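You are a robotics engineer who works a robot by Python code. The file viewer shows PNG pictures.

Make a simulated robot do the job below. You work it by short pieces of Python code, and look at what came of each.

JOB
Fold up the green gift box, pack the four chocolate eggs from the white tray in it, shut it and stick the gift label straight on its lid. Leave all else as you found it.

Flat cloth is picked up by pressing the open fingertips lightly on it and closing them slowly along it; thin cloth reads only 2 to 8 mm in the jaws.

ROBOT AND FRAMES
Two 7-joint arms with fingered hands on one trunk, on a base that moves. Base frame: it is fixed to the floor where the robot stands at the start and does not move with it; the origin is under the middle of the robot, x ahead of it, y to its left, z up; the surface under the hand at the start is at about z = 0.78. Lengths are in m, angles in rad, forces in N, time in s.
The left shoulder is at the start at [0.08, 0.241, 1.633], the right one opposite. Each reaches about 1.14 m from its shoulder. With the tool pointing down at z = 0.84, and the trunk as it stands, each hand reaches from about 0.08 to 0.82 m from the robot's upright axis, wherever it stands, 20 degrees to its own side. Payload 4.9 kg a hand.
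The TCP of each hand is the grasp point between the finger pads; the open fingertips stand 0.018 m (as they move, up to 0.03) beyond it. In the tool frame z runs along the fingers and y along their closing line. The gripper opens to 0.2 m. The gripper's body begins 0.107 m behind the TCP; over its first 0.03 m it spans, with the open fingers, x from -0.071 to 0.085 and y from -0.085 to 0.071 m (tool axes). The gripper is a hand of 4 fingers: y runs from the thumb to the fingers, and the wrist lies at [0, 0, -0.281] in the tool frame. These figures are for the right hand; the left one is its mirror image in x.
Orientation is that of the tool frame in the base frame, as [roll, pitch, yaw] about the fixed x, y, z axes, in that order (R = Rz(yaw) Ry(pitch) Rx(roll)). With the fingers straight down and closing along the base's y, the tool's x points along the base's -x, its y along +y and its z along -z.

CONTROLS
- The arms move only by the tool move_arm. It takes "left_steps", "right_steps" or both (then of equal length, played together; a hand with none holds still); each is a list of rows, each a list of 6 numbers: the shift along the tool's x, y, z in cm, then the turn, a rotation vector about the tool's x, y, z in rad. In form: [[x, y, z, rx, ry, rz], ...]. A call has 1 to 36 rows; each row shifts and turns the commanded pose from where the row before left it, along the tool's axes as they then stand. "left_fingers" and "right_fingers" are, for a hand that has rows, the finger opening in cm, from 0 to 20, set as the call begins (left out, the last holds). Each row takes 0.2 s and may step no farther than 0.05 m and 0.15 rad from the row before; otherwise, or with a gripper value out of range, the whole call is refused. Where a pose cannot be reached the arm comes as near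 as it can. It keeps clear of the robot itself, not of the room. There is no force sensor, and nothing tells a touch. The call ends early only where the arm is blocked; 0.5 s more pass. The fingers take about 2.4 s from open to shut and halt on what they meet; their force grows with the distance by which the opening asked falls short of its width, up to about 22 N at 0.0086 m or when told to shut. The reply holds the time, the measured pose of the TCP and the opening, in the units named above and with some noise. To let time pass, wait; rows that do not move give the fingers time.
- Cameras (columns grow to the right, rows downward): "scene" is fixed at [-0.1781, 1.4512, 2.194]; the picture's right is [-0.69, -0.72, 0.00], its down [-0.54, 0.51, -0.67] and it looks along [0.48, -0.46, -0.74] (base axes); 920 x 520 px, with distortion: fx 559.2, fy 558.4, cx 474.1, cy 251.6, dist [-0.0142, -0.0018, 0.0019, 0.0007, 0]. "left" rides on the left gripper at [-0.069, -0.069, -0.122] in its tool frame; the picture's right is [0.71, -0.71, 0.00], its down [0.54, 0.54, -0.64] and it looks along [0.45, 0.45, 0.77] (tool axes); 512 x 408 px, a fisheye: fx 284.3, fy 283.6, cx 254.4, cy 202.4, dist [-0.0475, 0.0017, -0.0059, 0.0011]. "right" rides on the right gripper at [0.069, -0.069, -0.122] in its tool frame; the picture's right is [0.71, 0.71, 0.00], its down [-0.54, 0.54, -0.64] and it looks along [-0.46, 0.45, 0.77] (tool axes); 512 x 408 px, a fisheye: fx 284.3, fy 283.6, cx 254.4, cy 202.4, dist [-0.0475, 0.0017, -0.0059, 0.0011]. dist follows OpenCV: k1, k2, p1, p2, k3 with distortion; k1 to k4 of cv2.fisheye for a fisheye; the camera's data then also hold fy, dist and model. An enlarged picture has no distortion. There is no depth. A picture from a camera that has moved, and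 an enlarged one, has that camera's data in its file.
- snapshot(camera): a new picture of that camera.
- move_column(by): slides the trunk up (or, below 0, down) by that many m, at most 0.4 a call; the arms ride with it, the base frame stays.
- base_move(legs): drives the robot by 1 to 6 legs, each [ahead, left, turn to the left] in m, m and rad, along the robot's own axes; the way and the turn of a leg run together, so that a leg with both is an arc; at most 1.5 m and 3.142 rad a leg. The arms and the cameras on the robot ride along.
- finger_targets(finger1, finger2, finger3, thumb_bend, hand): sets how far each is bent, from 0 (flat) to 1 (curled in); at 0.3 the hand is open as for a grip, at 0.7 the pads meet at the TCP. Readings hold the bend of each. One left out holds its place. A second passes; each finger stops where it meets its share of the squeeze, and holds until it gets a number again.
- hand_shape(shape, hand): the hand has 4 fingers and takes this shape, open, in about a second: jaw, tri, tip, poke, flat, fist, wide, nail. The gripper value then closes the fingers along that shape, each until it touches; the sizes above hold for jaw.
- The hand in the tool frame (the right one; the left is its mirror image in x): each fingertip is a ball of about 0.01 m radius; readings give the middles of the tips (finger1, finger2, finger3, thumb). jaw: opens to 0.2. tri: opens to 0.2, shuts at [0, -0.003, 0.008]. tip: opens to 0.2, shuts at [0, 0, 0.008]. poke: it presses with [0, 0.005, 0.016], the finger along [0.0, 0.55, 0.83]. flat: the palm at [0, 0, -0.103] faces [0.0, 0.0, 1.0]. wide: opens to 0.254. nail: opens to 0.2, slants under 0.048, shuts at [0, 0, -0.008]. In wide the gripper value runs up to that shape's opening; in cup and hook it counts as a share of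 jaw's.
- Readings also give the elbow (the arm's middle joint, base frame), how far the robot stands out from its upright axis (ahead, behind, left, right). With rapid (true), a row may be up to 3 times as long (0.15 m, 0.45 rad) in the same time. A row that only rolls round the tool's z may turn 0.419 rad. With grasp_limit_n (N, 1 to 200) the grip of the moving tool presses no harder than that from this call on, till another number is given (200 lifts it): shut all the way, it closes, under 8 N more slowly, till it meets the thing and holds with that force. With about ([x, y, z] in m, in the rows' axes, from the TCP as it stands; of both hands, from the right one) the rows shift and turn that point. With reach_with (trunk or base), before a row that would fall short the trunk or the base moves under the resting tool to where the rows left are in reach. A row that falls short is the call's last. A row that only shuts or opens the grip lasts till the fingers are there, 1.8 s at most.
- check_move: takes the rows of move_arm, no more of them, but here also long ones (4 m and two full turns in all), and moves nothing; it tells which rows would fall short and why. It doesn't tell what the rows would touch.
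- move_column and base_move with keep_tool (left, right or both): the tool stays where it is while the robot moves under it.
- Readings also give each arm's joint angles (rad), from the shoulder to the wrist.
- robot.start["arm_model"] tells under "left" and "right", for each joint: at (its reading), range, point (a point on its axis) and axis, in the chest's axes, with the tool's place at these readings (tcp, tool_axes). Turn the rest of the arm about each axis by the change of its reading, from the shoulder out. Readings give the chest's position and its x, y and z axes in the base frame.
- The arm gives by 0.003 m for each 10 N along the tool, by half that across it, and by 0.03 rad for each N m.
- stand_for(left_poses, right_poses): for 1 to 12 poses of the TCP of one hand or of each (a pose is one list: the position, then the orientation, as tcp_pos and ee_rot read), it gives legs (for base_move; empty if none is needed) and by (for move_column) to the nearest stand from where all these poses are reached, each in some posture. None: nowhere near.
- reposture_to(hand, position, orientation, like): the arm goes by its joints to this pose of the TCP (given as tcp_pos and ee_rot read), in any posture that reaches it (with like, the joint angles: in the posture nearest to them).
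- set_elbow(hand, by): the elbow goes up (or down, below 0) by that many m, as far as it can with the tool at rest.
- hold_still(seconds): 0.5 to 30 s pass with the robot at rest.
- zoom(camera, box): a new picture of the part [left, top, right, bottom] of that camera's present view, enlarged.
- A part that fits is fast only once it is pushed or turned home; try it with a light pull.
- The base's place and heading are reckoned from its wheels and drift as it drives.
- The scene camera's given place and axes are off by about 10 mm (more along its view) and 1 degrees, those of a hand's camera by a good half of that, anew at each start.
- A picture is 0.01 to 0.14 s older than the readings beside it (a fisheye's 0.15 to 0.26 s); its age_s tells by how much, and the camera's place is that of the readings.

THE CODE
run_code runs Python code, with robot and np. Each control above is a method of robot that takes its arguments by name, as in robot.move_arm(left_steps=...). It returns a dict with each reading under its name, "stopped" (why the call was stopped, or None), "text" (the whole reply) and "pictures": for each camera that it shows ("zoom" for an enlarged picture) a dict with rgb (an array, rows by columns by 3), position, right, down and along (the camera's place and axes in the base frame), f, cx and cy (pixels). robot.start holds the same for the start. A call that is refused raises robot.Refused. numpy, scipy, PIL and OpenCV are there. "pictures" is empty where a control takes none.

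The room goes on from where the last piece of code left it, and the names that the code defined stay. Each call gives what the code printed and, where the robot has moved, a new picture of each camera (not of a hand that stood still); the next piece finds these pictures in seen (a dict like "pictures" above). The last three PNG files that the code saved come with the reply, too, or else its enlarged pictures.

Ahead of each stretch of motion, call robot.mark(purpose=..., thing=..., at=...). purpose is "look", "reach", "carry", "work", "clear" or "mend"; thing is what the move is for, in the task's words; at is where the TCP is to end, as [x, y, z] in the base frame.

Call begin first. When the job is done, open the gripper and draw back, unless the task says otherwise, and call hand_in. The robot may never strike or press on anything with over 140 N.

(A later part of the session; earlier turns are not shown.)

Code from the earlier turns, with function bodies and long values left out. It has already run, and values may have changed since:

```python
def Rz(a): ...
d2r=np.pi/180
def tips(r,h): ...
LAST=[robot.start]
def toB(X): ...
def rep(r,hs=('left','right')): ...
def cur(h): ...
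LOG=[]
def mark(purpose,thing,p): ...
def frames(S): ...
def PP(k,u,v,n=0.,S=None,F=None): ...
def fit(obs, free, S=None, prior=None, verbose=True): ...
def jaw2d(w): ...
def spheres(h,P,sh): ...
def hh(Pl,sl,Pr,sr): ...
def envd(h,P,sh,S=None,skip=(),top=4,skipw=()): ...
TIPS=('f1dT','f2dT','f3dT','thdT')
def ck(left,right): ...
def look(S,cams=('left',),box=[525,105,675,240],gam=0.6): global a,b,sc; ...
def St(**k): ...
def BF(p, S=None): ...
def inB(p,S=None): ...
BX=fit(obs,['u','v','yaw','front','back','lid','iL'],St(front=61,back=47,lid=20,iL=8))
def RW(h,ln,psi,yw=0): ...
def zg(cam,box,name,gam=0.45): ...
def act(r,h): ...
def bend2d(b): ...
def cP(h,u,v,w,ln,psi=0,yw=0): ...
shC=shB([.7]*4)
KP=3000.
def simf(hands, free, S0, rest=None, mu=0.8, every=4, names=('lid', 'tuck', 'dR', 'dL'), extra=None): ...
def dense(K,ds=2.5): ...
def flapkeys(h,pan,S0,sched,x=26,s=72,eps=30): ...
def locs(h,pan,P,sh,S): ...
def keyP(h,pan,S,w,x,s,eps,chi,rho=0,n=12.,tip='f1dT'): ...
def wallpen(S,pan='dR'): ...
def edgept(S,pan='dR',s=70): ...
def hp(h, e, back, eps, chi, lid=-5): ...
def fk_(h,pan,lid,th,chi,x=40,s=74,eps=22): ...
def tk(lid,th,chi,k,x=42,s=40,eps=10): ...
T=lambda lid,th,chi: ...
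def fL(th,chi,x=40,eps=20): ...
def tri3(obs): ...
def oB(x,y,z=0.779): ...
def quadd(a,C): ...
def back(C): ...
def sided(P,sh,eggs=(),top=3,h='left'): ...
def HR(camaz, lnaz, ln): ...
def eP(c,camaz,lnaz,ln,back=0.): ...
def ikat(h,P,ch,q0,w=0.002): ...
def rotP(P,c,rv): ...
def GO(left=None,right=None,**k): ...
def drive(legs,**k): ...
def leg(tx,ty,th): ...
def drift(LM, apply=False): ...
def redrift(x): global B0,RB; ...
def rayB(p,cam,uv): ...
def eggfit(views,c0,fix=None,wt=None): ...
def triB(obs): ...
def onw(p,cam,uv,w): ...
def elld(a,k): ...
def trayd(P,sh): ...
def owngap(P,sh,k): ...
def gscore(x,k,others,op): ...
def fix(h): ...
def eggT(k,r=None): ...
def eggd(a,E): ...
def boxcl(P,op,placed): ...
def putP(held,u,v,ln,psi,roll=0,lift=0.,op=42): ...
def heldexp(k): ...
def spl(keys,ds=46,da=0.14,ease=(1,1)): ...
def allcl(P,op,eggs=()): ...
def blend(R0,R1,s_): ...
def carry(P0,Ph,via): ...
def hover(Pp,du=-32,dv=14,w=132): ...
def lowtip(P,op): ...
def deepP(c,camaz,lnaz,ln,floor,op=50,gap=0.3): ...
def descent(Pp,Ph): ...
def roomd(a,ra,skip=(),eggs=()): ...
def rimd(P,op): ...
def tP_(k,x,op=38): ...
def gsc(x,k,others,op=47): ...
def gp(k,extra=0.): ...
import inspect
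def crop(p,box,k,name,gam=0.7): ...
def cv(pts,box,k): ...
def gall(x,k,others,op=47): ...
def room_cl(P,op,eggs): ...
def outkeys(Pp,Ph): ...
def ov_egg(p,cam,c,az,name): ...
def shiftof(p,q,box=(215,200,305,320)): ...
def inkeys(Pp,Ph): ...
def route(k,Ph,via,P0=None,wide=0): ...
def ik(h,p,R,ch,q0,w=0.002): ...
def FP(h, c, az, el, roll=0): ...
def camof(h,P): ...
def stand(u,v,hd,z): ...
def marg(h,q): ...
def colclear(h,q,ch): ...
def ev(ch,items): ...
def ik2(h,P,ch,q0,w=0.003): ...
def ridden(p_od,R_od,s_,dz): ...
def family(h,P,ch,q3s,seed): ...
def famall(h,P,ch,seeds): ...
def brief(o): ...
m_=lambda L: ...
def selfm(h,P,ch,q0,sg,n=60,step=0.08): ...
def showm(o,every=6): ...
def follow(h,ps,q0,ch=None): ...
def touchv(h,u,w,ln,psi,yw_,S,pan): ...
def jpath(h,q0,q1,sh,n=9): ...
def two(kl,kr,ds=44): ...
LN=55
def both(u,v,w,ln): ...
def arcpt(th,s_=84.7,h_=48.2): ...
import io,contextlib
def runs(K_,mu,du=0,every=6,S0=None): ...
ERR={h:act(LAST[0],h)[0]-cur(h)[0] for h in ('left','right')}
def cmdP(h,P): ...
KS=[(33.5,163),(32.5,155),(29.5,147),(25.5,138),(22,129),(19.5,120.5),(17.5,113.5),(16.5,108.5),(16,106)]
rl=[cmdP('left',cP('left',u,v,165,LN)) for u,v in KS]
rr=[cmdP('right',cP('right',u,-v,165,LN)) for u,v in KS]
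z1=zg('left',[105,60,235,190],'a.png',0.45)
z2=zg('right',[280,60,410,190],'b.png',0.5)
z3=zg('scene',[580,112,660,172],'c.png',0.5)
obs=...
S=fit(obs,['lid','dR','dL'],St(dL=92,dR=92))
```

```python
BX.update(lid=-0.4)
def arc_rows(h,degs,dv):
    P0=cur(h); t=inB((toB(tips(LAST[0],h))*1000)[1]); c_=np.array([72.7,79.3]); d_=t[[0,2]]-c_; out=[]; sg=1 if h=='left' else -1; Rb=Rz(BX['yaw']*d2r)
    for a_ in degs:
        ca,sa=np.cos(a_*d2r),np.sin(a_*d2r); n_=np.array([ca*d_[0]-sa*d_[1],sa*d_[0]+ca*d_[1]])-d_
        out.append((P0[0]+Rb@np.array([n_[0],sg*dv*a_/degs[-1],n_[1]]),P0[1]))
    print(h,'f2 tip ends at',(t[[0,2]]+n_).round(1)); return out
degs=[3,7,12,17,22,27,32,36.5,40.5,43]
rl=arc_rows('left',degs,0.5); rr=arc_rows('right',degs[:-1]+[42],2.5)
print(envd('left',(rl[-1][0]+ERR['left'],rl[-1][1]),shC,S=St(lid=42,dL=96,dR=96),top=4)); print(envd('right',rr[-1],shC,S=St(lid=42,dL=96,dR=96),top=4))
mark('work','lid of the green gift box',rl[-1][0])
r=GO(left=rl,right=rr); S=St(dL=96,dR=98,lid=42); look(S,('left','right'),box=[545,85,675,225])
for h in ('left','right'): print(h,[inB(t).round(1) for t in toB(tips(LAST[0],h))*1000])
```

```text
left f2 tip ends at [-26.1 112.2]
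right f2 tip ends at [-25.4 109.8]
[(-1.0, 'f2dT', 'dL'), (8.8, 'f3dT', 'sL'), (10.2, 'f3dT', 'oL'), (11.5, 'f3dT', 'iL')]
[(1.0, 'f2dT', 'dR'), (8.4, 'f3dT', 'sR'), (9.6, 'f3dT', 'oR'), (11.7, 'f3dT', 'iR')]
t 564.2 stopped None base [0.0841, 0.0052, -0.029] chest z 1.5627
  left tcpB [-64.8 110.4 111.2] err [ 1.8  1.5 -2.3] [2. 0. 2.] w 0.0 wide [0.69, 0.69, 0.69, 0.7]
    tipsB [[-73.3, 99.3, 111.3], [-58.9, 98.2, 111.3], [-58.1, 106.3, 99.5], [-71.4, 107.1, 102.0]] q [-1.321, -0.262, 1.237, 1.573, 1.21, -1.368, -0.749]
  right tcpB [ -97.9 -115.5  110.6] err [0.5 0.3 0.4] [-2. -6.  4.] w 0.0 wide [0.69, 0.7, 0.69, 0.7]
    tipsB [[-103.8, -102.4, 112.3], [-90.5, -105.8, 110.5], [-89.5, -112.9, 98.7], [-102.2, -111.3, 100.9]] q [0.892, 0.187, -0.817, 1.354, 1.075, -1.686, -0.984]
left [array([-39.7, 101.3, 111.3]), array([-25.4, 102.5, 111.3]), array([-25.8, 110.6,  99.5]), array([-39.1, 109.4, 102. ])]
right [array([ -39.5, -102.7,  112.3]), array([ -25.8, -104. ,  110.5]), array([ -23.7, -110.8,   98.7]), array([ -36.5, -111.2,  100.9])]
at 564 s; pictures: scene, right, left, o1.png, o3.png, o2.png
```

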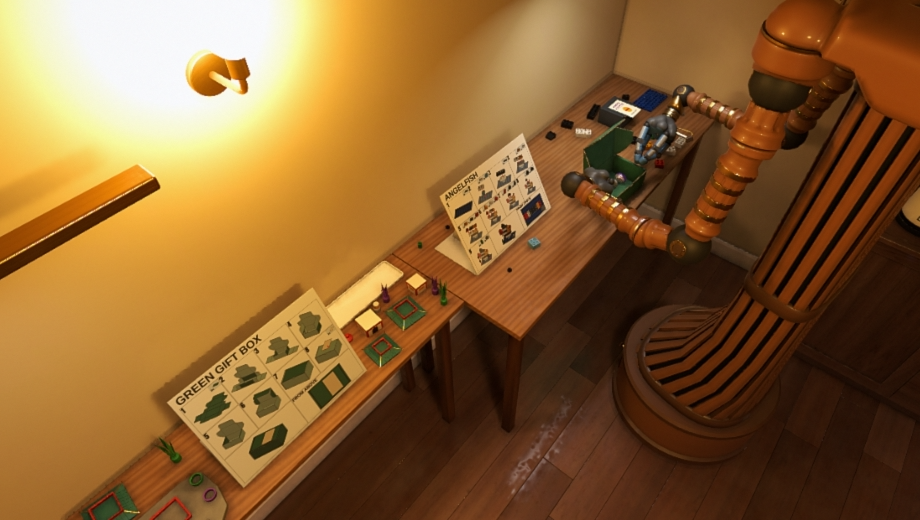

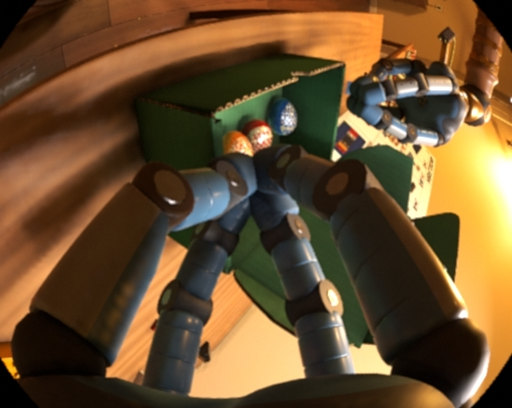

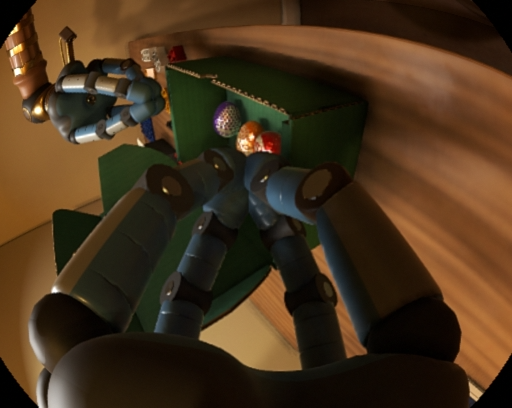

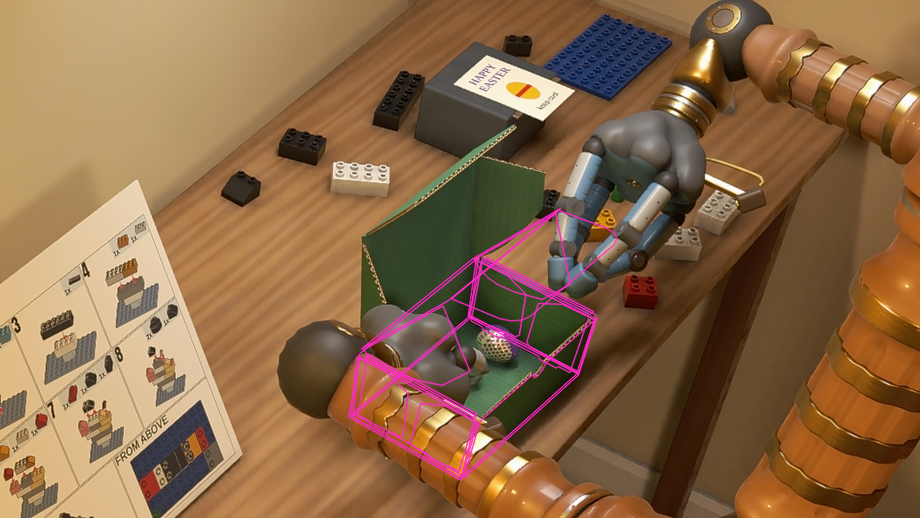

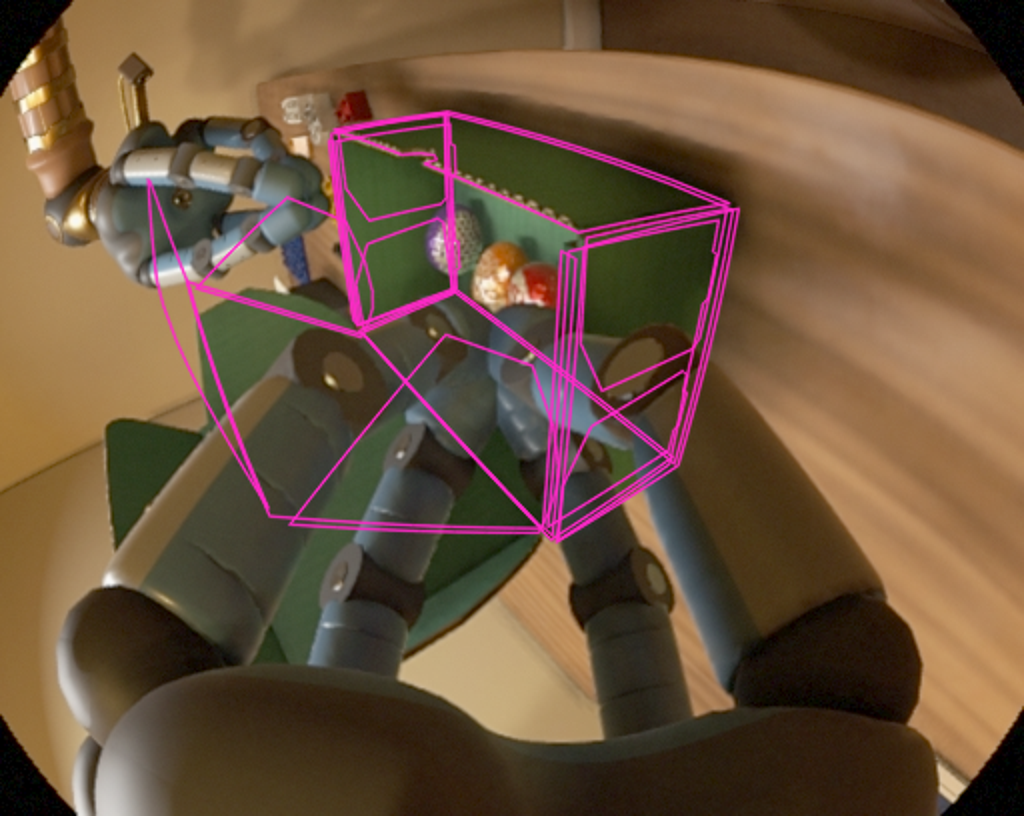

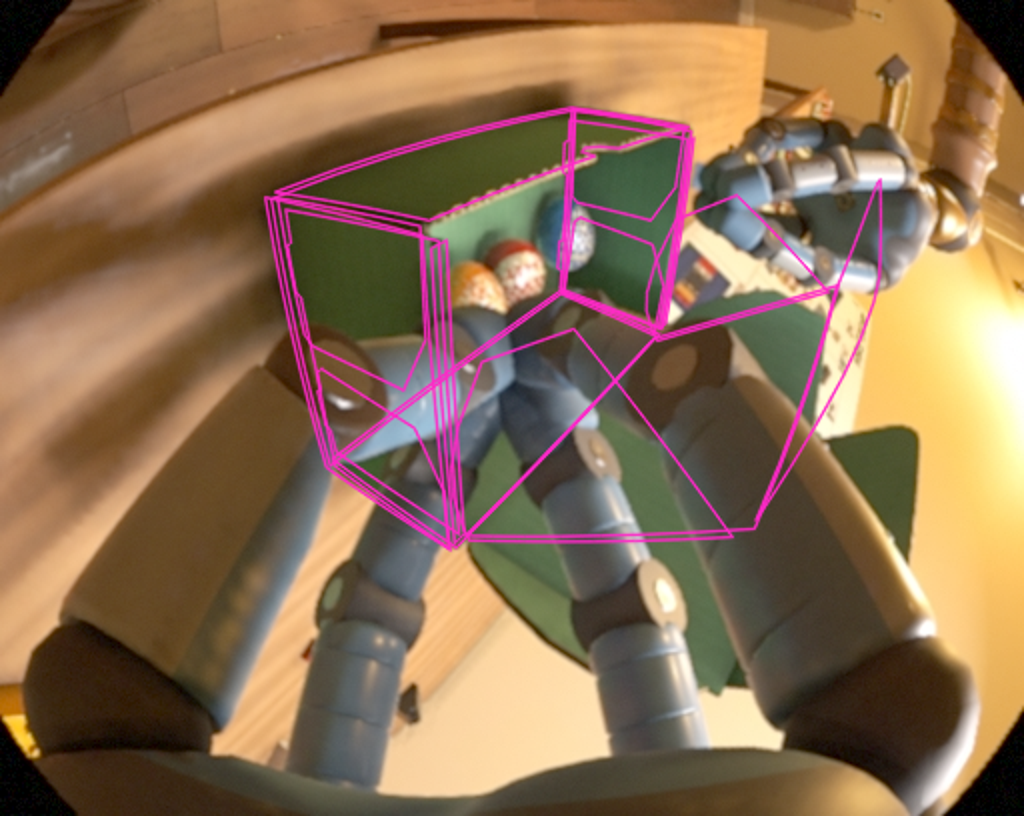

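```python
z1=zg('left',[40,50,240,270],'a.png',0.45); z2=zg('right',[270,50,480,270],'b.png',0.5); z3=zg('scene',[580,112,660,182],'c.png',0.5)
```

```text
at 564 s; pictures: a.png, b.png, c.png
```

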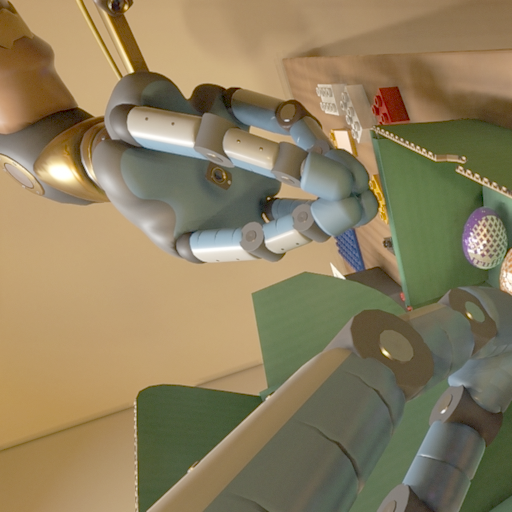

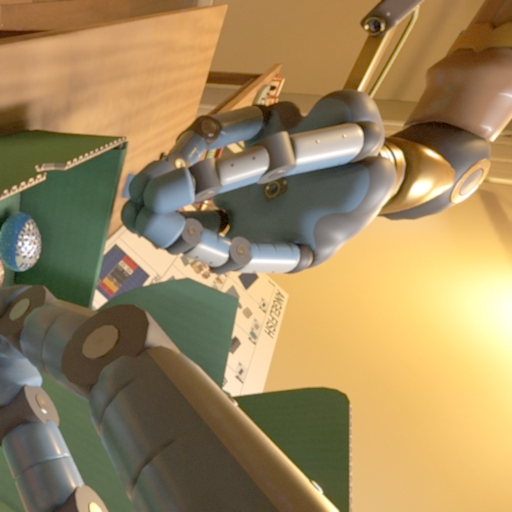

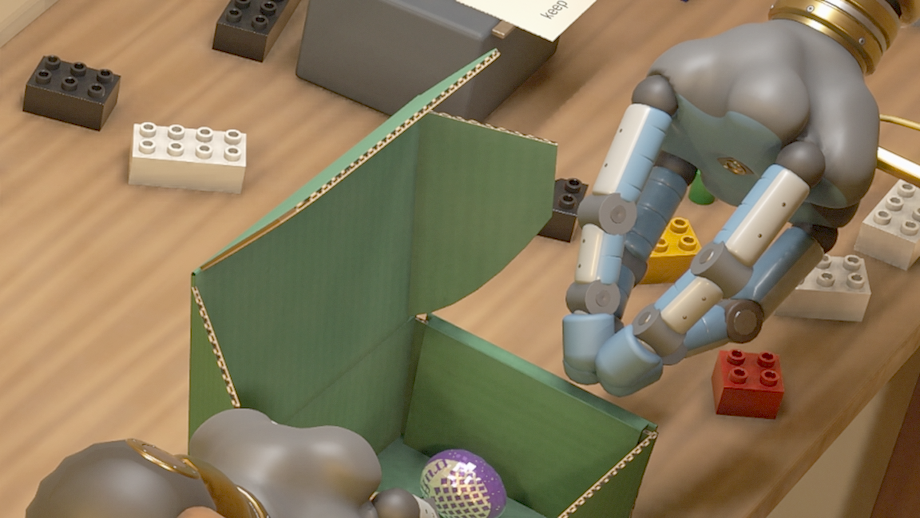

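```python
obs=[('left',z1,(307,272),'dR',(202,-166.5,1.5)),('left',z1,(252,294),'dR',(243,-166.5,1.5)),('left',z1,(267,389),'dR',(269,-97.5,1.5)),
('right',z2,(186,278),'dL',(202,166.5,1.5)),('right',z2,(239,299),'dL',(243,166.5,1.5)),('right',z2,(222,389),'dL',(269,97.5,1.5)),
('scene',z3,(555,146),'dR',(243,-166.5,1.5)),('scene',z3,(551,218),'dR',(202,-166.5,1.5)),('scene',z3,(428,113),'dR',(269,-97.5,1.5)),('scene',z3,(192,273),'lid',(276,97.5,-1.5)),('scene',z3,(196,289),'dL',(269,97.5,0)),('scene',z3,(497,52),'tuck',(348,-78,0))]
S=fit(obs,['lid','dR','dL','tuck'],St(dL=55,dR=55))
z4=zg('scene',[604,140,634,165],'a.png',0.5); z5=zg('left',[150,125,210,185],'b.png',0.4); z6=zg('right',[300,125,360,185],'c.png',0.45)
```

```text
{'lid': -4.2, 'dR': 48.6, 'dL': 49.9, 'tuck': 46.6} res [3.  1.8 1.9 1.8 0.8 2.9 4.7 3.9 3.2 2.3 3.4 3.8]
at 564 s; pictures: a.png, b.png, c.png
```

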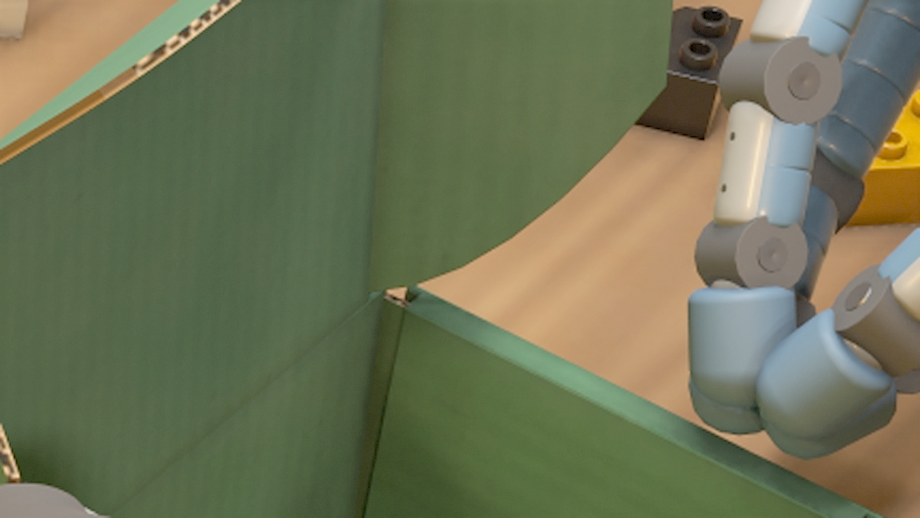

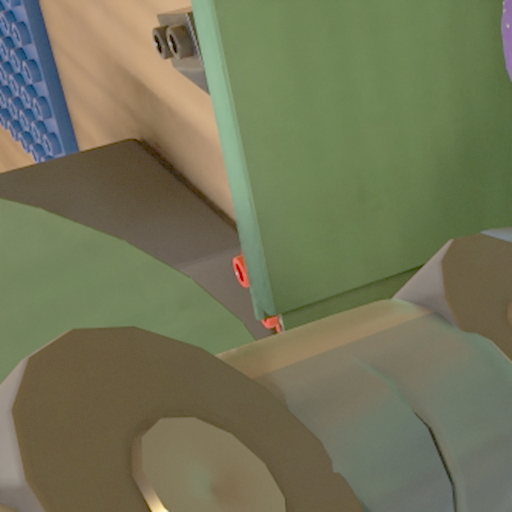

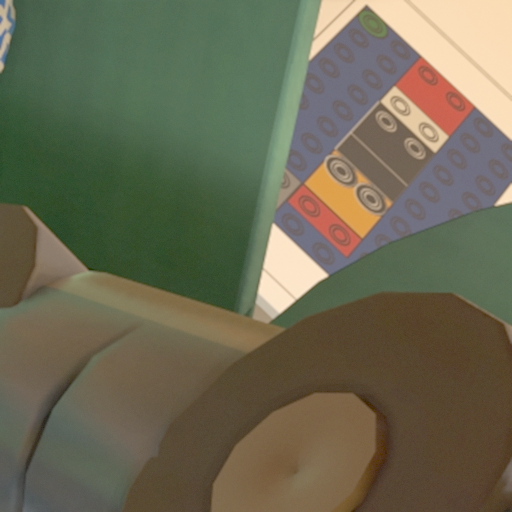

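```python
BX.update({k:S[k] for k in ('lid','dR','dL')})
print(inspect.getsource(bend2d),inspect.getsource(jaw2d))
def shD(b1,b2): return [bend2d(b1),bend2d(b2),bend2d(0.7),bend2d(0.7)]
for b_ in (0.25,0.3,0.35,0.4,0.5): print(b_,np.round(bend2d(b_),0).tolist())
def lidc(p,S):  # B point -> (s, v, h) in the lid's frame
    R,t=frames(S)['lid']; q=(np.array(p)-t)@R; return np.array([q[0]-144.5,q[1],q[2]])
def fromlid(q,S): R,t=frames(S)['lid']; return R@np.array([q[0]+144.5,q[1],q[2]])+t
def DP(h,S,s_,v_,h_,ln,dpsi=0,yw=0):
    # middle of the two closed tips (thumb, f3) at lid coordinates (s,|v|,h); the hand turned with the lid
    sg=1 if h=='left' else -1; R=RW(h,ln,S['lid']+S['back']-90+dpsi,yw*sg); tip=np.array([5. if h=='left' else -5.,-5,8])
    return (fromlid((s_,sg*v_,h_),S)-R@tip,R)
for ln,dpsi,b2 in ((30,0,0.3),(35,0,0.3),(40,0,0.3),(35,-6,0.32),(40,-8,0.33)):
    S=St(lid=-4,dL=95,dR=95); P=DP('left',S,70,104,64,ln,dpsi); sh=shD(0.5,b2); a_,ra,na=spheres('left',P,sh)
    print(ln,dpsi,b2,[lidc(a_[na.index(n)],S).round(0).tolist() for n in TIPS],envd('left',P,sh,S=S,top=4,skip=('f3dT','thdT','f2dT')))
```

```text
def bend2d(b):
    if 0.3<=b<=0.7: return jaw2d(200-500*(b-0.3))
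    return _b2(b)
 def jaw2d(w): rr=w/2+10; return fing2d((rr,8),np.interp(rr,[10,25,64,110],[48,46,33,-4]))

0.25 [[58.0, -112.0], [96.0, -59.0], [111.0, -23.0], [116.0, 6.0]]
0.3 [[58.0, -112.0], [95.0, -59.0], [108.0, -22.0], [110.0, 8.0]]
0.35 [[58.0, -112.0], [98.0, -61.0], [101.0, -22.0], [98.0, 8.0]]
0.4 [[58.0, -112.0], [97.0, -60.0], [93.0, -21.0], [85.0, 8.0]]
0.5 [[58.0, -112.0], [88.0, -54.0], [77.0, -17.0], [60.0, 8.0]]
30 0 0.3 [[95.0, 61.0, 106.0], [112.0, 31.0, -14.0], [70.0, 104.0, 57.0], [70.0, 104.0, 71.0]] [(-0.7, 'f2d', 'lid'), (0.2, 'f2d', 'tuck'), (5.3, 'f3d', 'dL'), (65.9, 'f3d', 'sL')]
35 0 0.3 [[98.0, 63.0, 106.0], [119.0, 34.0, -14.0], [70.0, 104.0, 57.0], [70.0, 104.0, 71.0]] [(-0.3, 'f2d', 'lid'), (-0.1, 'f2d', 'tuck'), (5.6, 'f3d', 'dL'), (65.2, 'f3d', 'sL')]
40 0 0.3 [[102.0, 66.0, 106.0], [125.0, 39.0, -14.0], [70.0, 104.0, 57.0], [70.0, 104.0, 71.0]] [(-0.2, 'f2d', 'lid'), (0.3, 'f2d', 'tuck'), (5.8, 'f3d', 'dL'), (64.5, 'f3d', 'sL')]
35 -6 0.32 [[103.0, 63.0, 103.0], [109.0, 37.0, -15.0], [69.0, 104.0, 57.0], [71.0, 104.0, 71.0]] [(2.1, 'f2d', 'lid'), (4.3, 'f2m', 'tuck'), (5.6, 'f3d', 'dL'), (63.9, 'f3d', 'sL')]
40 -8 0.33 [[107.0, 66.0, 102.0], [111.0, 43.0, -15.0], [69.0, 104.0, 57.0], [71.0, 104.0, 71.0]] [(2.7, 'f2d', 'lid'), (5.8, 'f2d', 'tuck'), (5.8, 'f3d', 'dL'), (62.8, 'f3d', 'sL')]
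at 564 s; pictures: none, as the robot has not moved
```

```python
rep(LAST[0]); print({k:round(float(BX[k]),1) for k in ('u','v','yaw','lid','dR','dL','tuck','back')})
LN=35; DPS=-4; B1,B2=0.55,0.31; SHD=shD(B1,B2)
def Dkeys(h,dh=0.,end=39.5):
    S0=St(lid=-4); K=[DP(h,S0,70,v_,h_+dh,LN,DPS) for v_,h_ in ((184,50),(166,51),(154,52),(142,58.5),(131,62),(120,63),(110,63),(103.5,63))]
    return K,[DP(h,St(lid=l_),70,103.5,63+dh,LN,DPS) for l_ in np.linspace(-4,end,10)[1:]]
def wallpen2(S,pan):
    sg=-1 if pan=='dR' else 1; F=frames(S); e=0
    for uu,vv in ((148.5,108),(150,114),(152,120),(155.5,125.5),(159,131),(167,139),(175,147),(188,156.5),(202,166.5)):
        p=inB(PP(pan,uu,sg*vv,-1.5,F=F),S); dep=min(81.5-p[2],63.5-p[0],abs(p[1])-100)
        if dep>0: e+=KP*dep**2
    return e
for mu,dh in ((0.25,0),(0.25,-5),(0.25,4)):
    L1_,L2_=Dkeys('left',dh); R1_,R2_=Dkeys('right',dh); buf=io.StringIO()
    with contextlib.redirect_stdout(buf): simf([('left',dense(L1_+L2_,3),SHD),('right',dense(R1_+R2_,3),SHD)],['lid','dR','dL'],BX,mu=mu,every=6,extra=lambda S:wallpen2(S,'dR')+wallpen2(S,'dL'))
    print(mu,dh); print('\n'.join(l.split('{')[0]+str([k for k in eval('{'+l.split('{')[1]) if ':L' in k]) for l in buf.getvalue().strip().split('\n')[1:]))
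```

```text
t 564.2 stopped None base [0.0841, 0.0052, -0.029] chest z 1.5627
  left tcpB [-64.8 110.4 111.2] err [ 1.8  1.5 -2.3] [2. 0. 2.] w 0.0 wide [0.69, 0.69, 0.69, 0.7]
    tipsB [[-73.3, 99.3, 111.3], [-58.9, 98.2, 111.3], [-58.1, 106.3, 99.5], [-71.4, 107.1, 102.0]] q [-1.321, -0.262, 1.237, 1.573, 1.21, -1.368, -0.749]
  right tcpB [ -97.9 -115.5  110.6] err [0.5 0.3 0.4] [-2. -6.  4.] w 0.0 wide [0.69, 0.7, 0.69, 0.7]
    tipsB [[-103.8, -102.4, 112.3], [-90.5, -105.8, 110.5], [-89.5, -112.9, 98.7], [-102.2, -111.3, 100.9]] q [0.892, 0.187, -0.817, 1.354, 1.075, -1.686, -0.984]
{'u': -49.3, 'v': -6.9, 'yaw': -8.7, 'lid': -4.2, 'dR': 48.6, 'dL': 49.9, 'tuck': 46.7, 'back': 85.4}
0.25 0
11 [ 33. 148. 160.] [-4. 49. 50.] []
17 [ 25. 133. 161.] [-5. 62. 62.] ['dL:Lf3dT', 'dL:LthdT']
23 [ 22. 117. 162.] [-6. 76. 77.] ['lid:Lf2d', 'tuck:Lf2d', 'dL:Lf3dT', 'dL:LthdT']
29 [ 22. 102. 162.] [-6. 90. 90.] ['lid:Lf2d', 'dL:Lf3dT', 'dL:LthdT']
35 [ 15.  98. 157.] [-1. 94. 94.] ['lid:Lf2d', 'dL:Lf3dT', 'dL:LthdT']
41 [  6.  98. 149.] [ 7. 94. 94.] ['lid:Lf2d', 'dL:Lf3dT', 'dL:LthdT']
47 [ -3.  98. 140.] [14. 94. 94.] ['lid:Lf2d', 'dL:Lf3dT', 'dL:LthdT']
53 [-10.  98. 130.] [21. 94. 94.] ['lid:Lf2d', 'dL:Lf3dT', 'dL:LthdT']
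59 [-16.  98. 119.] [28. 94. 94.] ['lid:Lf2d', 'dL:Lf3dT', 'dL:LthdT']
65 [-20.  98. 108.] [36. 94. 94.] ['lid:Lf2d', 'dL:Lf3dT', 'dL:LthdT']
67 [-21.  98. 104.] [38. 94. 94.] ['lid:Lf2d', 'dL:Lf3dT', 'dL:LthdT']
0.25 -5
11 [ 38. 148. 159.] [-5. 49. 50.] []
17 [ 30. 133. 161.] [-9. 62. 62.] ['dL:Lf3dT', 'dL:LthdT']
23 [ 27. 117. 161.] [-8. 77. 77.] ['lid:Lf2d', 'tuck:Lf2d', 'dL:Lf3dT', 'dL:LthdT']
29 [ 27. 102. 161.] [-8. 90. 90.] ['lid:Lf2d', 'tuck:Lf2d', 'dL:Lf3dT', 'dL:LthdT']
35 [ 20.  98. 157.] [-3. 94. 94.] ['lid:Lf2d', 'dL:Lf3dT', 'dL:LthdT']
41 [ 11.  98. 150.] [ 4. 94. 94.] ['lid:Lf2d', 'dL:Lf3dT', 'dL:LthdT']
47 [  2.  98. 141.] [12. 94. 94.] ['lid:Lf2d', 'tuck:Lf2d', 'dL:Lf3dT', 'dL:LthdT']
53 [ -5.  98. 132.] [19. 94. 94.] ['lid:Lf2d', 'tuck:Lf2d', 'dL:Lf3dT', 'dL:LthdT']
59 [-11.  98. 122.] [26. 94. 94.] ['lid:Lf2d', 'tuck:Lf2d', 'dL:Lf3dT', 'dL:LthdT']
65 [-16.  98. 111.] [33. 94. 94.] ['lid:Lf2d', 'tuck:Lf2d', 'dL:Lf3dT', 'dL:LthdT']
67 [-17.  98. 107.] [36. 94. 94.] ['lid:Lf2d', 'tuck:Lf2d', 'dL:Lf3dT', 'dL:LthdT']
0.25 4
11 [ 29. 148. 161.] [-4. 49. 50.] []
17 [ 21. 133. 162.] [-2. 62. 62.] ['dL:Lf3dT', 'dL:LthdT']
23 [ 18. 117. 162.] [-4. 76. 76.] ['dL:Lf3dT', 'dL:LthdT']
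29 [ 18. 102. 162.] [-4. 90. 90.] ['lid:Lf2d', 'dL:Lf3dT', 'dL:LthdT']
35 [ 11.  98. 158.] [ 1. 94. 94.] ['lid:Lf2d', 'dL:Lf3dT', 'dL:LthdT']
41 [  2.  98. 149.] [ 8. 94. 94.] ['lid:Lf2d', 'dL:Lf3dT', 'dL:LthdT']
47 [ -7.  98. 140.] [16. 94. 94.] ['lid:Lf2d', 'dL:Lf3dT', 'dL:LthdT']
53 [-13.  98. 129.] [23. 94. 94.] ['lid:Lf2d', 'dL:Lf3dT', 'dL:LthdT']
59 [-19.  98. 118.] [30. 94. 94.] ['lid:Lf2d', 'dL:Lf3dT', 'dL:LthdT']
65 [-23.  98. 106.] [37. 94. 94.] ['lid:Lf2d', 'dL:Lf3dT', 'dL:LthdT']
67 [-24.  98. 102.] [40. 94. 94.] ['lid:Lf2d', 'dL:Lf3dT', 'dL:LthdT']
at 564 s; pictures: none, as the robot has not moved
```

```python
WAY={}
for h in ('left','right'):
    sg=1 if h=='left' else -1; K1_,K2_=Dkeys(h); R0_=cur(h)[1]; R1_=K1_[0][1]
    keys=[cur(h),(BF((-27,sg*150,122)),blend(R0_,R1_,0.2)),(BF((2,sg*182,143)),blend(R0_,R1_,0.6)),K1_[0]]
    WAY[h]=keys
rl,rr=two(WAY['left'],WAY['right'],ds=36)
print([envd('left',P,shC,top=1)[0] for P in rl]); print([envd('right',P,shC,top=1)[0] for P in rr])
L1_,L2_=Dkeys('left'); R1_,R2_=Dkeys('right')
print(len(rl),ck(rl+L1_[1:]+L2_,rr+R1_[1:]+R2_))
for s_ in np.linspace(0,1,7): print([envd(h,Dkeys(h)[0][0],shD(0.7+(B1-0.7)*s_,0.7+(B2-0.7)*s_),top=2) for h in ('left','right')])
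print(envd('left',L2_[-1],SHD,S=St(lid=38,dL=94,dR=94),top=6),hh(L2_[-1],SHD,R2_[-1],SHD))
print([x[0].round(2) for x in follow('left',rl+L1_+L2_,LAST[0]['left_joint angles'])[len(rl)::8]],[x[0].round(2) for x in follow('right',rr+R1_+R2_,LAST[0]['right_joint angles'])[len(rr)::8]])
```

```text
[(16.7, 'f3dT', 'sL'), (19.2, 'f2m', 'dL'), (17.5, 'f2m', 'dL'), (18.5, 'f2d', 'dL'), (18.8, 'f2d', 'dL'), (18.5, 'f1d', 'dL')]
[(15.2, 'f2p', 'dR'), (18.9, 'f2m', 'dR'), (18.0, 'f2m', 'dR'), (17.5, 'f2m', 'dR'), (17.3, 'f2d', 'dR'), (17.7, 'f1d', 'dR')]
6 every row is in reach
[[(18.5, 'f1d', 'dL'), (65.3, 'f2m', 'lid')], [(17.7, 'f1d', 'dR'), (65.3, 'f2m', 'lid')]]
[[(16.8, 'f1dT', 'dL'), (54.3, 'f2m', 'lid')], [(16.1, 'f1dT', 'dR'), (54.3, 'f2m', 'lid')]]
[[(15.4, 'f1dT', 'dL'), (45.8, 'f2d', 'lid')], [(15.0, 'f1dT', 'dR'), (45.8, 'f2d', 'lid')]]
[[(15.1, 'f1dT', 'dL'), (36.1, 'f2d', 'lid')], [(15.0, 'f1dT', 'dR'), (36.1, 'f2d', 'lid')]]
[[(15.8, 'f1dT', 'dL'), (26.9, 'f2dT', 'lid')], [(15.8, 'f1dT', 'dR'), (26.9, 'f2dT', 'lid')]]
[[(17.2, 'f1dT', 'dL'), (21.3, 'f2dT', 'lid')], [(17.6, 'f1dT', 'dR'), (21.3, 'f2dT', 'lid')]]
[[(19.6, 'f1dT', 'dL'), (22.4, 'f2dT', 'lid')], [(20.2, 'f1dT', 'dR'), (22.4, 'f2dT', 'lid')]]
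[(-2.0, 'f3dT', 'dL'), (-0.2, 'f2d', 'lid'), (1.0, 'f2d', 'tuck'), (3.3, 'thd', 'sL'), (4.5, 'thd', 'oL'), (6.5, 'thdT', 'iL')] (49.9, 'f2dT', 'f2dT')
[array([-1.84, -0.54,  1.57,  1.63,  1.18, -1.48, -0.29]), array([-1.84, -0.36,  1.57,  1.72,  0.97, -1.49, -0.27]), array([-1.3 , -0.53,  0.77,  1.87,  0.65, -0.73, -0.43])] [array([ 0.69,  0.51, -0.85,  1.27,  1.  , -1.79, -0.63]), array([ 0.7 ,  0.37, -0.89,  1.47,  0.92, -1.74, -0.56]), array([ 0.97, -0.22, -0.69,  1.75,  0.64, -1.42, -1.41])]
at 564 s; pictures: scene
```

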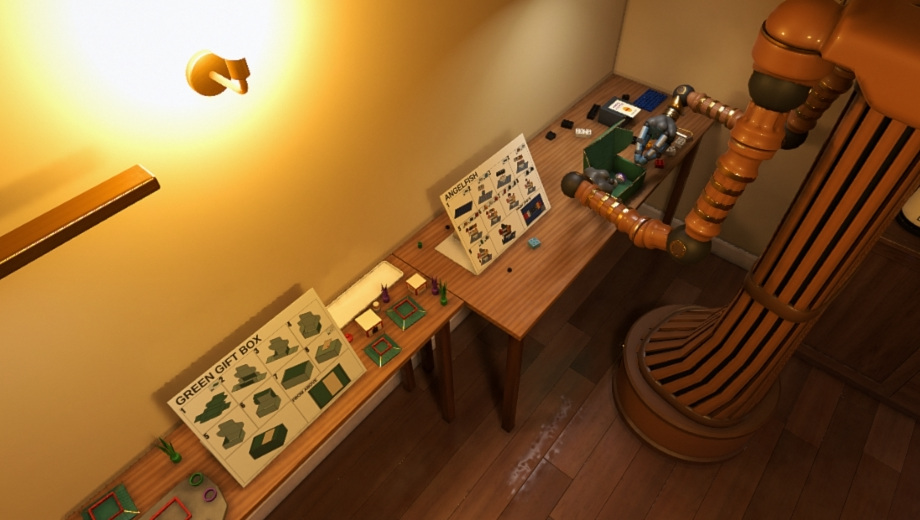

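```python
mark('mend','side flaps of the green gift box',rl[-1][0])
r=GO(left=rl,right=rr)
for h in ('left','right'):
    r=robot.finger_targets(finger1=B1,finger2=B2,finger3=0.7,thumb_bend=0.7,hand=h); LOG.append(r); LAST[0]=r
rep(r)
for h in ('left','right'): print(h,[lidc(t,BX).round(1).tolist() for t in toB(tips(r,h))*1000],(np.array(r[h+'_fingertips'])*1000).round(1).tolist())
look(BX,('left','right'),box=[545,85,675,225])
```

```text
t 571.7 stopped None base [0.0841, 0.0052, -0.029] chest z 1.5623
  left tcpB [ 15.2 168.8 165.8] err [ 1.1  0.5 -0.5] [-2.  4.  1.] w 0.0 wide [0.69, 0.69, 0.69, 0.7]
    tipsB [[6.0, 158.5, 163.3], [20.1, 157.4, 160.5], [19.6, 169.2, 152.5], [6.9, 169.2, 157.3]] q [0.787, 0.272, -0.745, 1.546, 0.843, -1.838, -0.482]
  right tcpB [ -40.  -193.6  168. ] err [ 1.3 -0.5  1.7] [1. 2. 2.] w 0.0 wide [0.69, 0.7, 0.69, 0.7]
    tipsB [[-46.2, -180.6, 167.3], [-33.6, -184.5, 163.0], [-35.2, -194.8, 154.1], [-46.9, -192.5, 159.1]] q [0.714, 0.506, -0.876, 1.306, 1.014, -1.796, -0.609]
t 574.2 stopped None base [0.0841, 0.0052, -0.029] chest z 1.5623
  left tcpB [ 15.  168.7 165.9] err [ 1.   0.3 -0.4] [-5.  2.  2.] w 0.0329 fingers [0.55, 0.43, 0.69, 0.7]
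    tipsB [[-19.1, 140.8, 184.6], [60.2, 110.0, 169.8], [22.3, 169.4, 152.3], [5.5, 171.7, 156.4]] q [0.787, 0.271, -0.745, 1.546, 0.843, -1.836, -0.483]
  right tcpB [ -39.9 -193.7  167.7] err [ 1.4 -0.6  1.4] [ 2. -1. -1.] w 0.0155 fingers [0.62, 0.58, 0.68, 0.7]
    tipsB [[-56.0, -168.6, 175.8], [-12.0, -168.7, 163.1], [-33.1, -195.4, 152.6], [-49.2, -192.6, 158.3]] q [0.714, 0.504, -0.874, 1.304, 1.014, -1.794, -0.611]
left [[94.1, 150.5, 80.7], [92.2, 132.1, -3.7], [67.8, 185.1, 39.5], [69.3, 184.9, 56.8]] [[-47.0, 0.4, 9.3], [0.4, 72.2, 16.9], [12.8, 1.2, 8.5], [0.3, -10.9, 8.4]]
right [[87.0, -160.9, 69.1], [81.1, -154.3, 24.1], [68.1, -183.8, 39.1], [71.3, -183.5, 56.2]] [[29.3, -0.5, 9.9], [-0.1, 34.1, 16.1], [-12.9, 1.4, 10.5], [0.3, -9.8, 9.0]]
at 574 s; pictures: scene, right, left, o1.png, o3.png, o2.png
```

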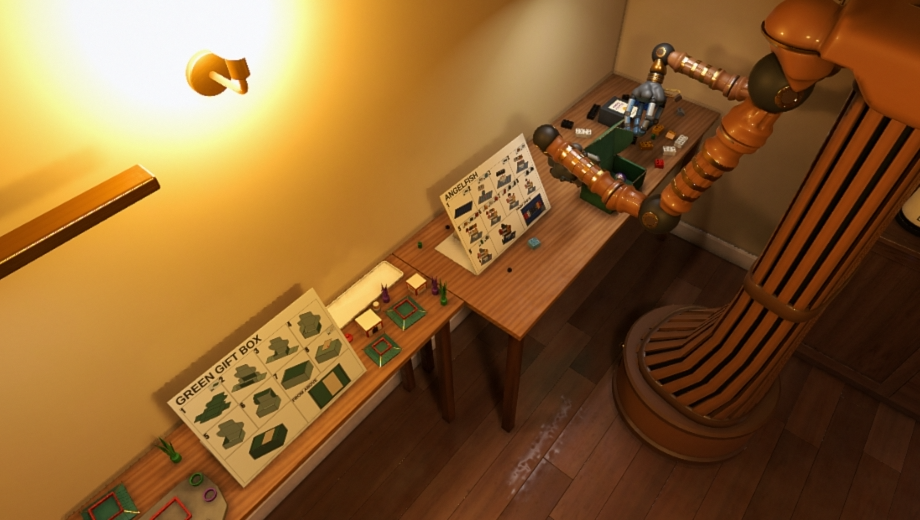

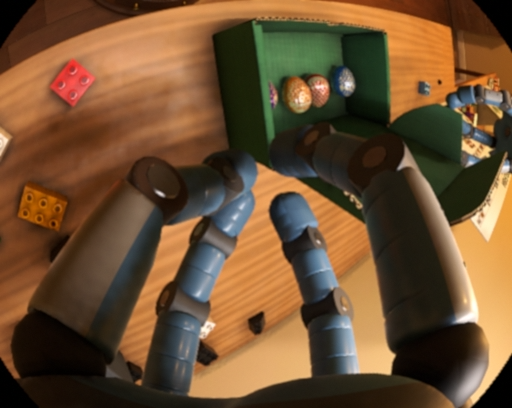

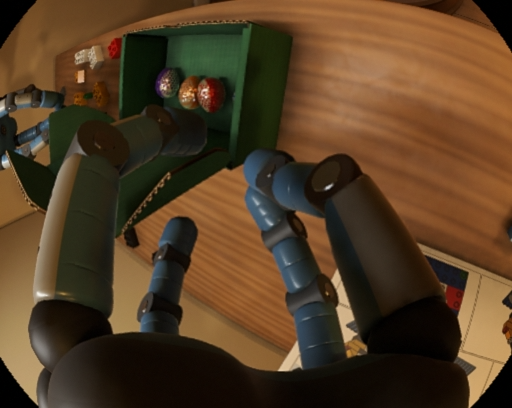

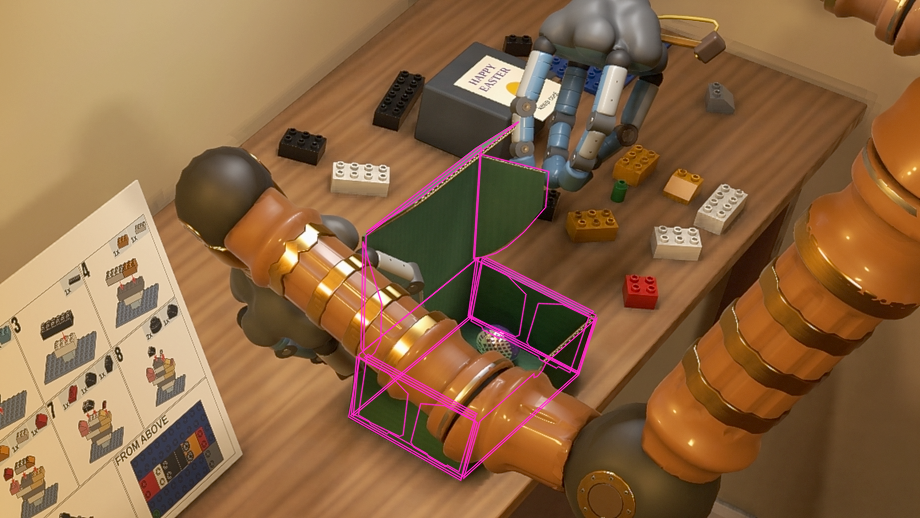

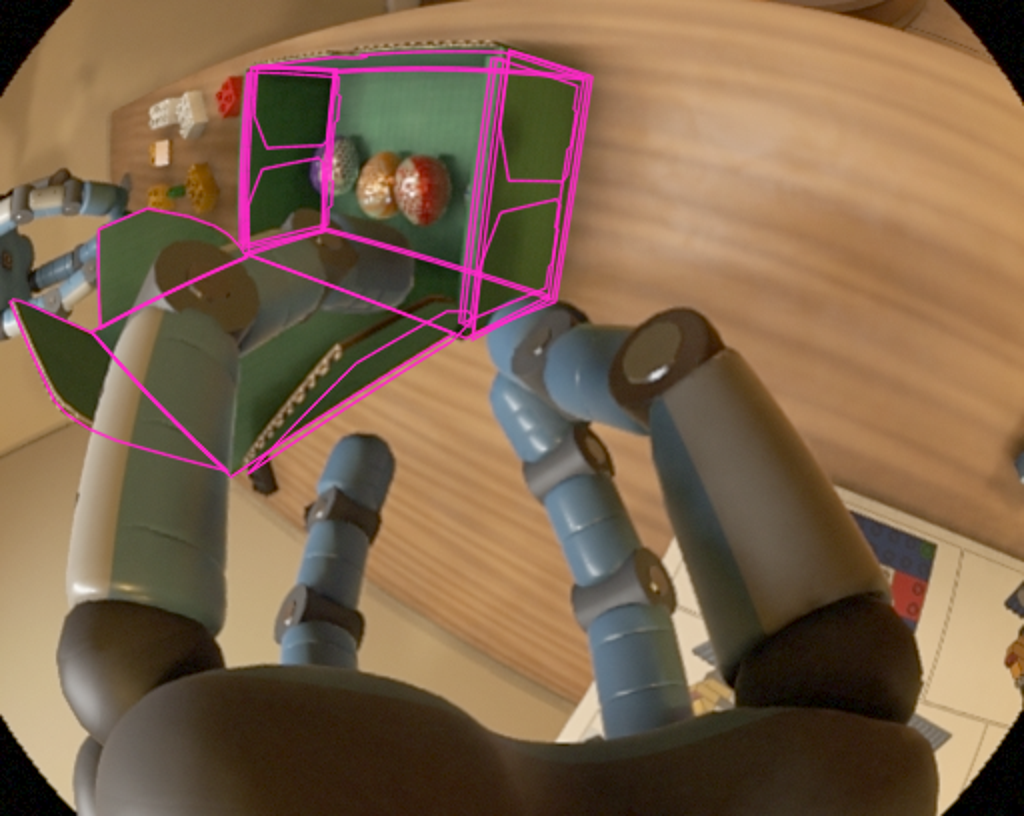

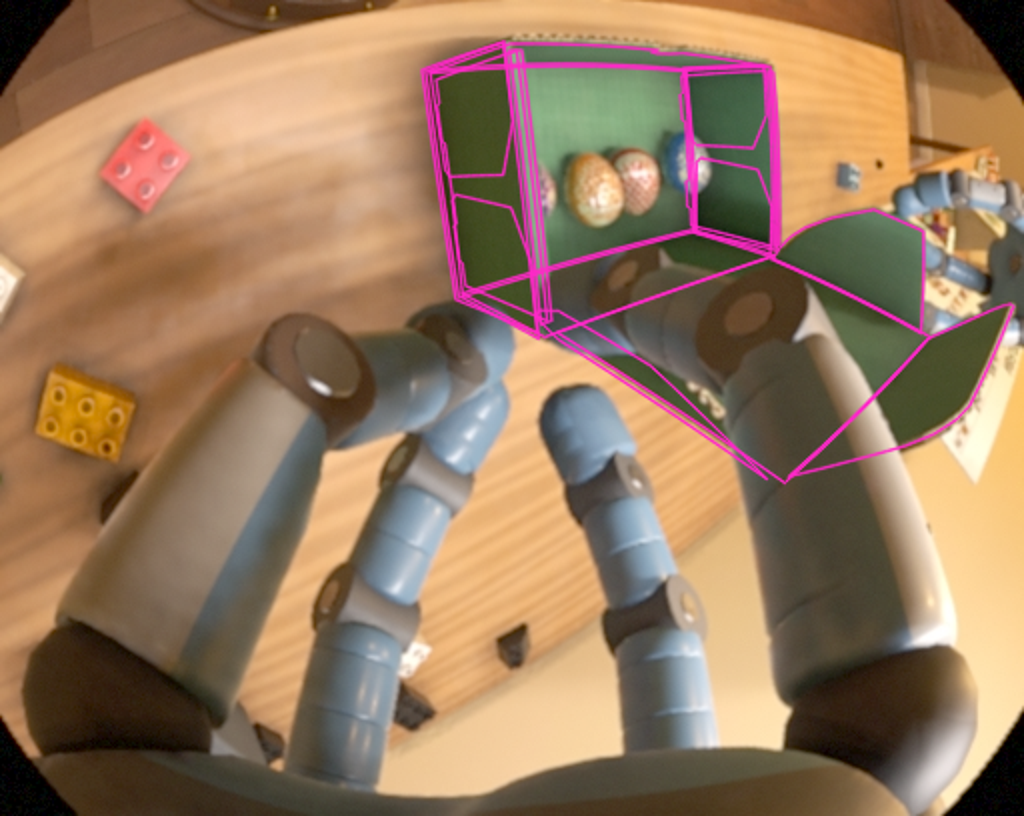

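```python
r=robot.hold_still(seconds=1.5); LOG.append(r); rep(r)
for h in ('left','right'): print(h,[lidc(t,BX).round(1).tolist() for t in toB(tips(r,h))*1000],(np.array(r[h+'_fingertips'])*1000).round(1).tolist())
z1=zg('left',[90,110,290,280],'a.png',0.5); z2=zg('right',[230,110,430,280],'b.png',0.6); z3=zg('scene',[580,100,670,170],'c.png',0.5)
```

```text
t 575.7 stopped None base [0.0841, 0.0052, -0.029] chest z 1.5623
  left tcpB [ 14.9 168.7 165.9] err [ 0.9  0.4 -0.4] [-5.  2.  2.] w 0.0333 fingers [0.55, 0.31, 0.69, 0.7]
    tipsB [[-19.2, 140.8, 184.6], [85.7, 90.3, 186.0], [21.4, 168.6, 152.6], [7.5, 171.5, 159.8]] q [0.787, 0.271, -0.745, 1.546, 0.843, -1.836, -0.483]
  right tcpB [ -39.9 -193.7  167.7] err [ 1.4 -0.6  1.4] [ 2. -1. -1.] w 0.0328 fingers [0.55, 0.42, 0.68, 0.71]
    tipsB [[-64.9, -157.8, 186.5], [25.5, -148.2, 173.1], [-34.2, -195.5, 154.0], [-49.6, -193.4, 159.0]] q [0.714, 0.504, -0.874, 1.304, 1.014, -1.794, -0.611]
left [[94.1, 150.5, 80.7], [112.6, 116.5, -29.1], [68.0, 184.1, 40.3], [72.9, 184.9, 55.4]] [[-47.0, 0.4, 9.3], [-0.6, 107.2, 7.9], [11.7, 1.3, 8.9], [-0.3, -8.5, 5.3]]
right [[96.0, -151.5, 81.1], [96.2, -128.4, -7.9], [69.4, -184.1, 40.5], [71.9, -184.4, 56.5]] [[46.9, -0.6, 8.6], [0.0, 78.0, 17.0], [-11.6, 0.7, 9.4], [0.3, -10.3, 8.0]]
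at 576 s; pictures: scene, right, a.png, b.png, c.png
```

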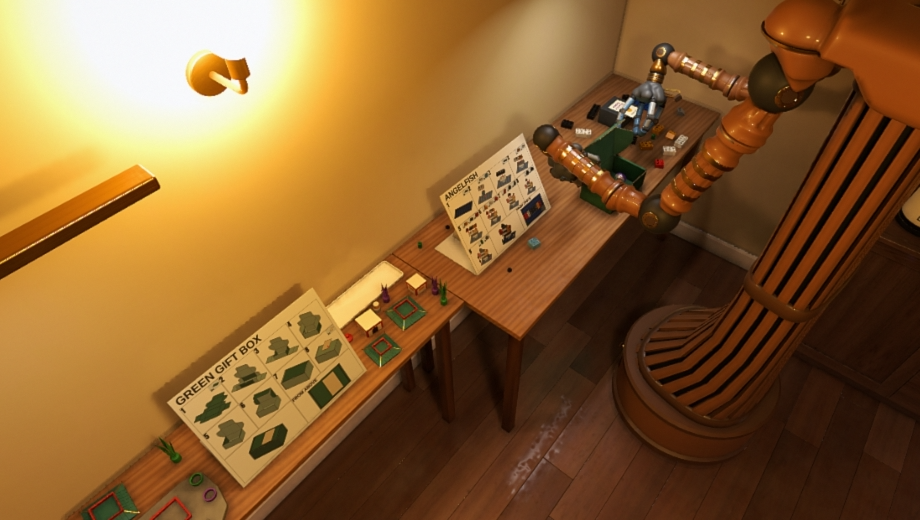

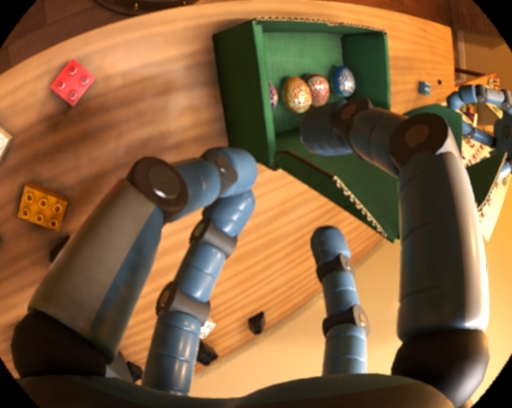

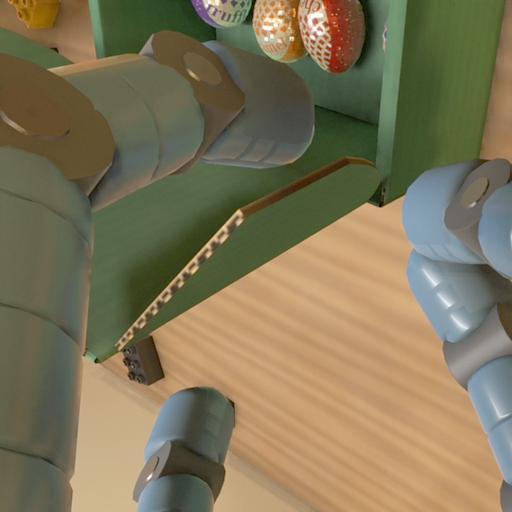

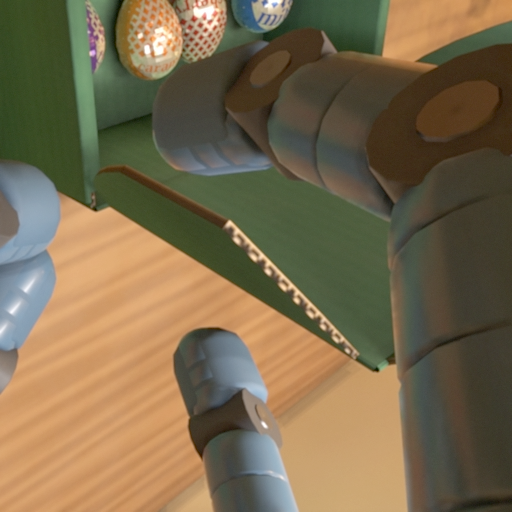

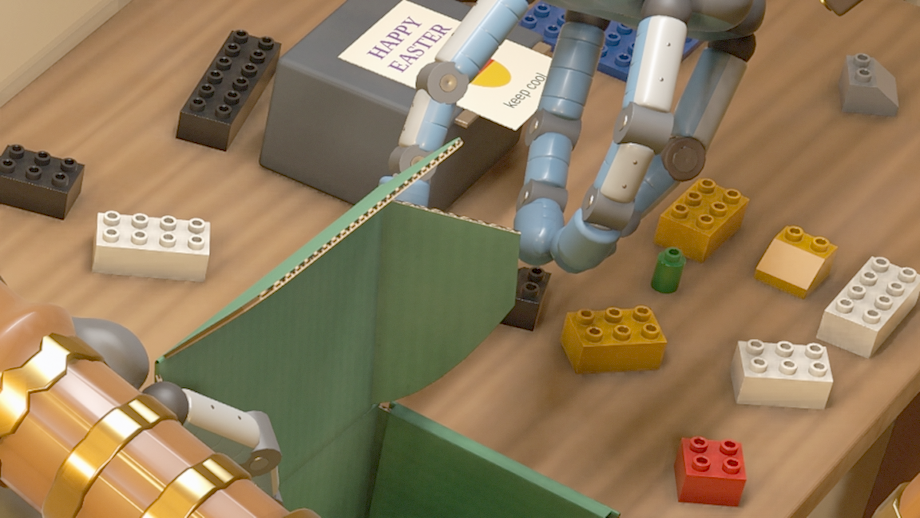

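```python
oL_=[('left',z1,(347,159),'dL',(202,166.5,0)),('left',z1,(242,213),'dL',(243,166.5,0)),('left',z1,(119,347),'dL',(269,97.5,0)),('left',z1,(95,361),'lid',(276,97.5,-1.5))]
oR_=[('right',z2,(125,169),'dR',(202,-166.5,0)),('right',z2,(228,224),'dR',(243,-166.5,0)),('right',z2,(356,356),'dR',(269,-97.5,0)),('right',z2,(377,370),'lid',(276,-97.5,-1.5))]
SL=fit(oL_,['lid','dL']); SR=fit(oR_,['lid','dR'])
print(lidc(PP('dL',214,166.5,0,S=SL),BX).round(1),lidc(PP('dR',214,-166.5,0,S=SR),BX).round(1))
```

```text
{'lid': -3.7, 'dL': 53.6} res [1.8 2.  1.2 2.1]
{'lid': -4.7, 'dR': 52.3} res [2.9 2.5 2.  2.8]
[ 69.  138.5  56.1] [  69.9 -139.7   54. ]
at 576 s; pictures: none, as the robot has not moved
```

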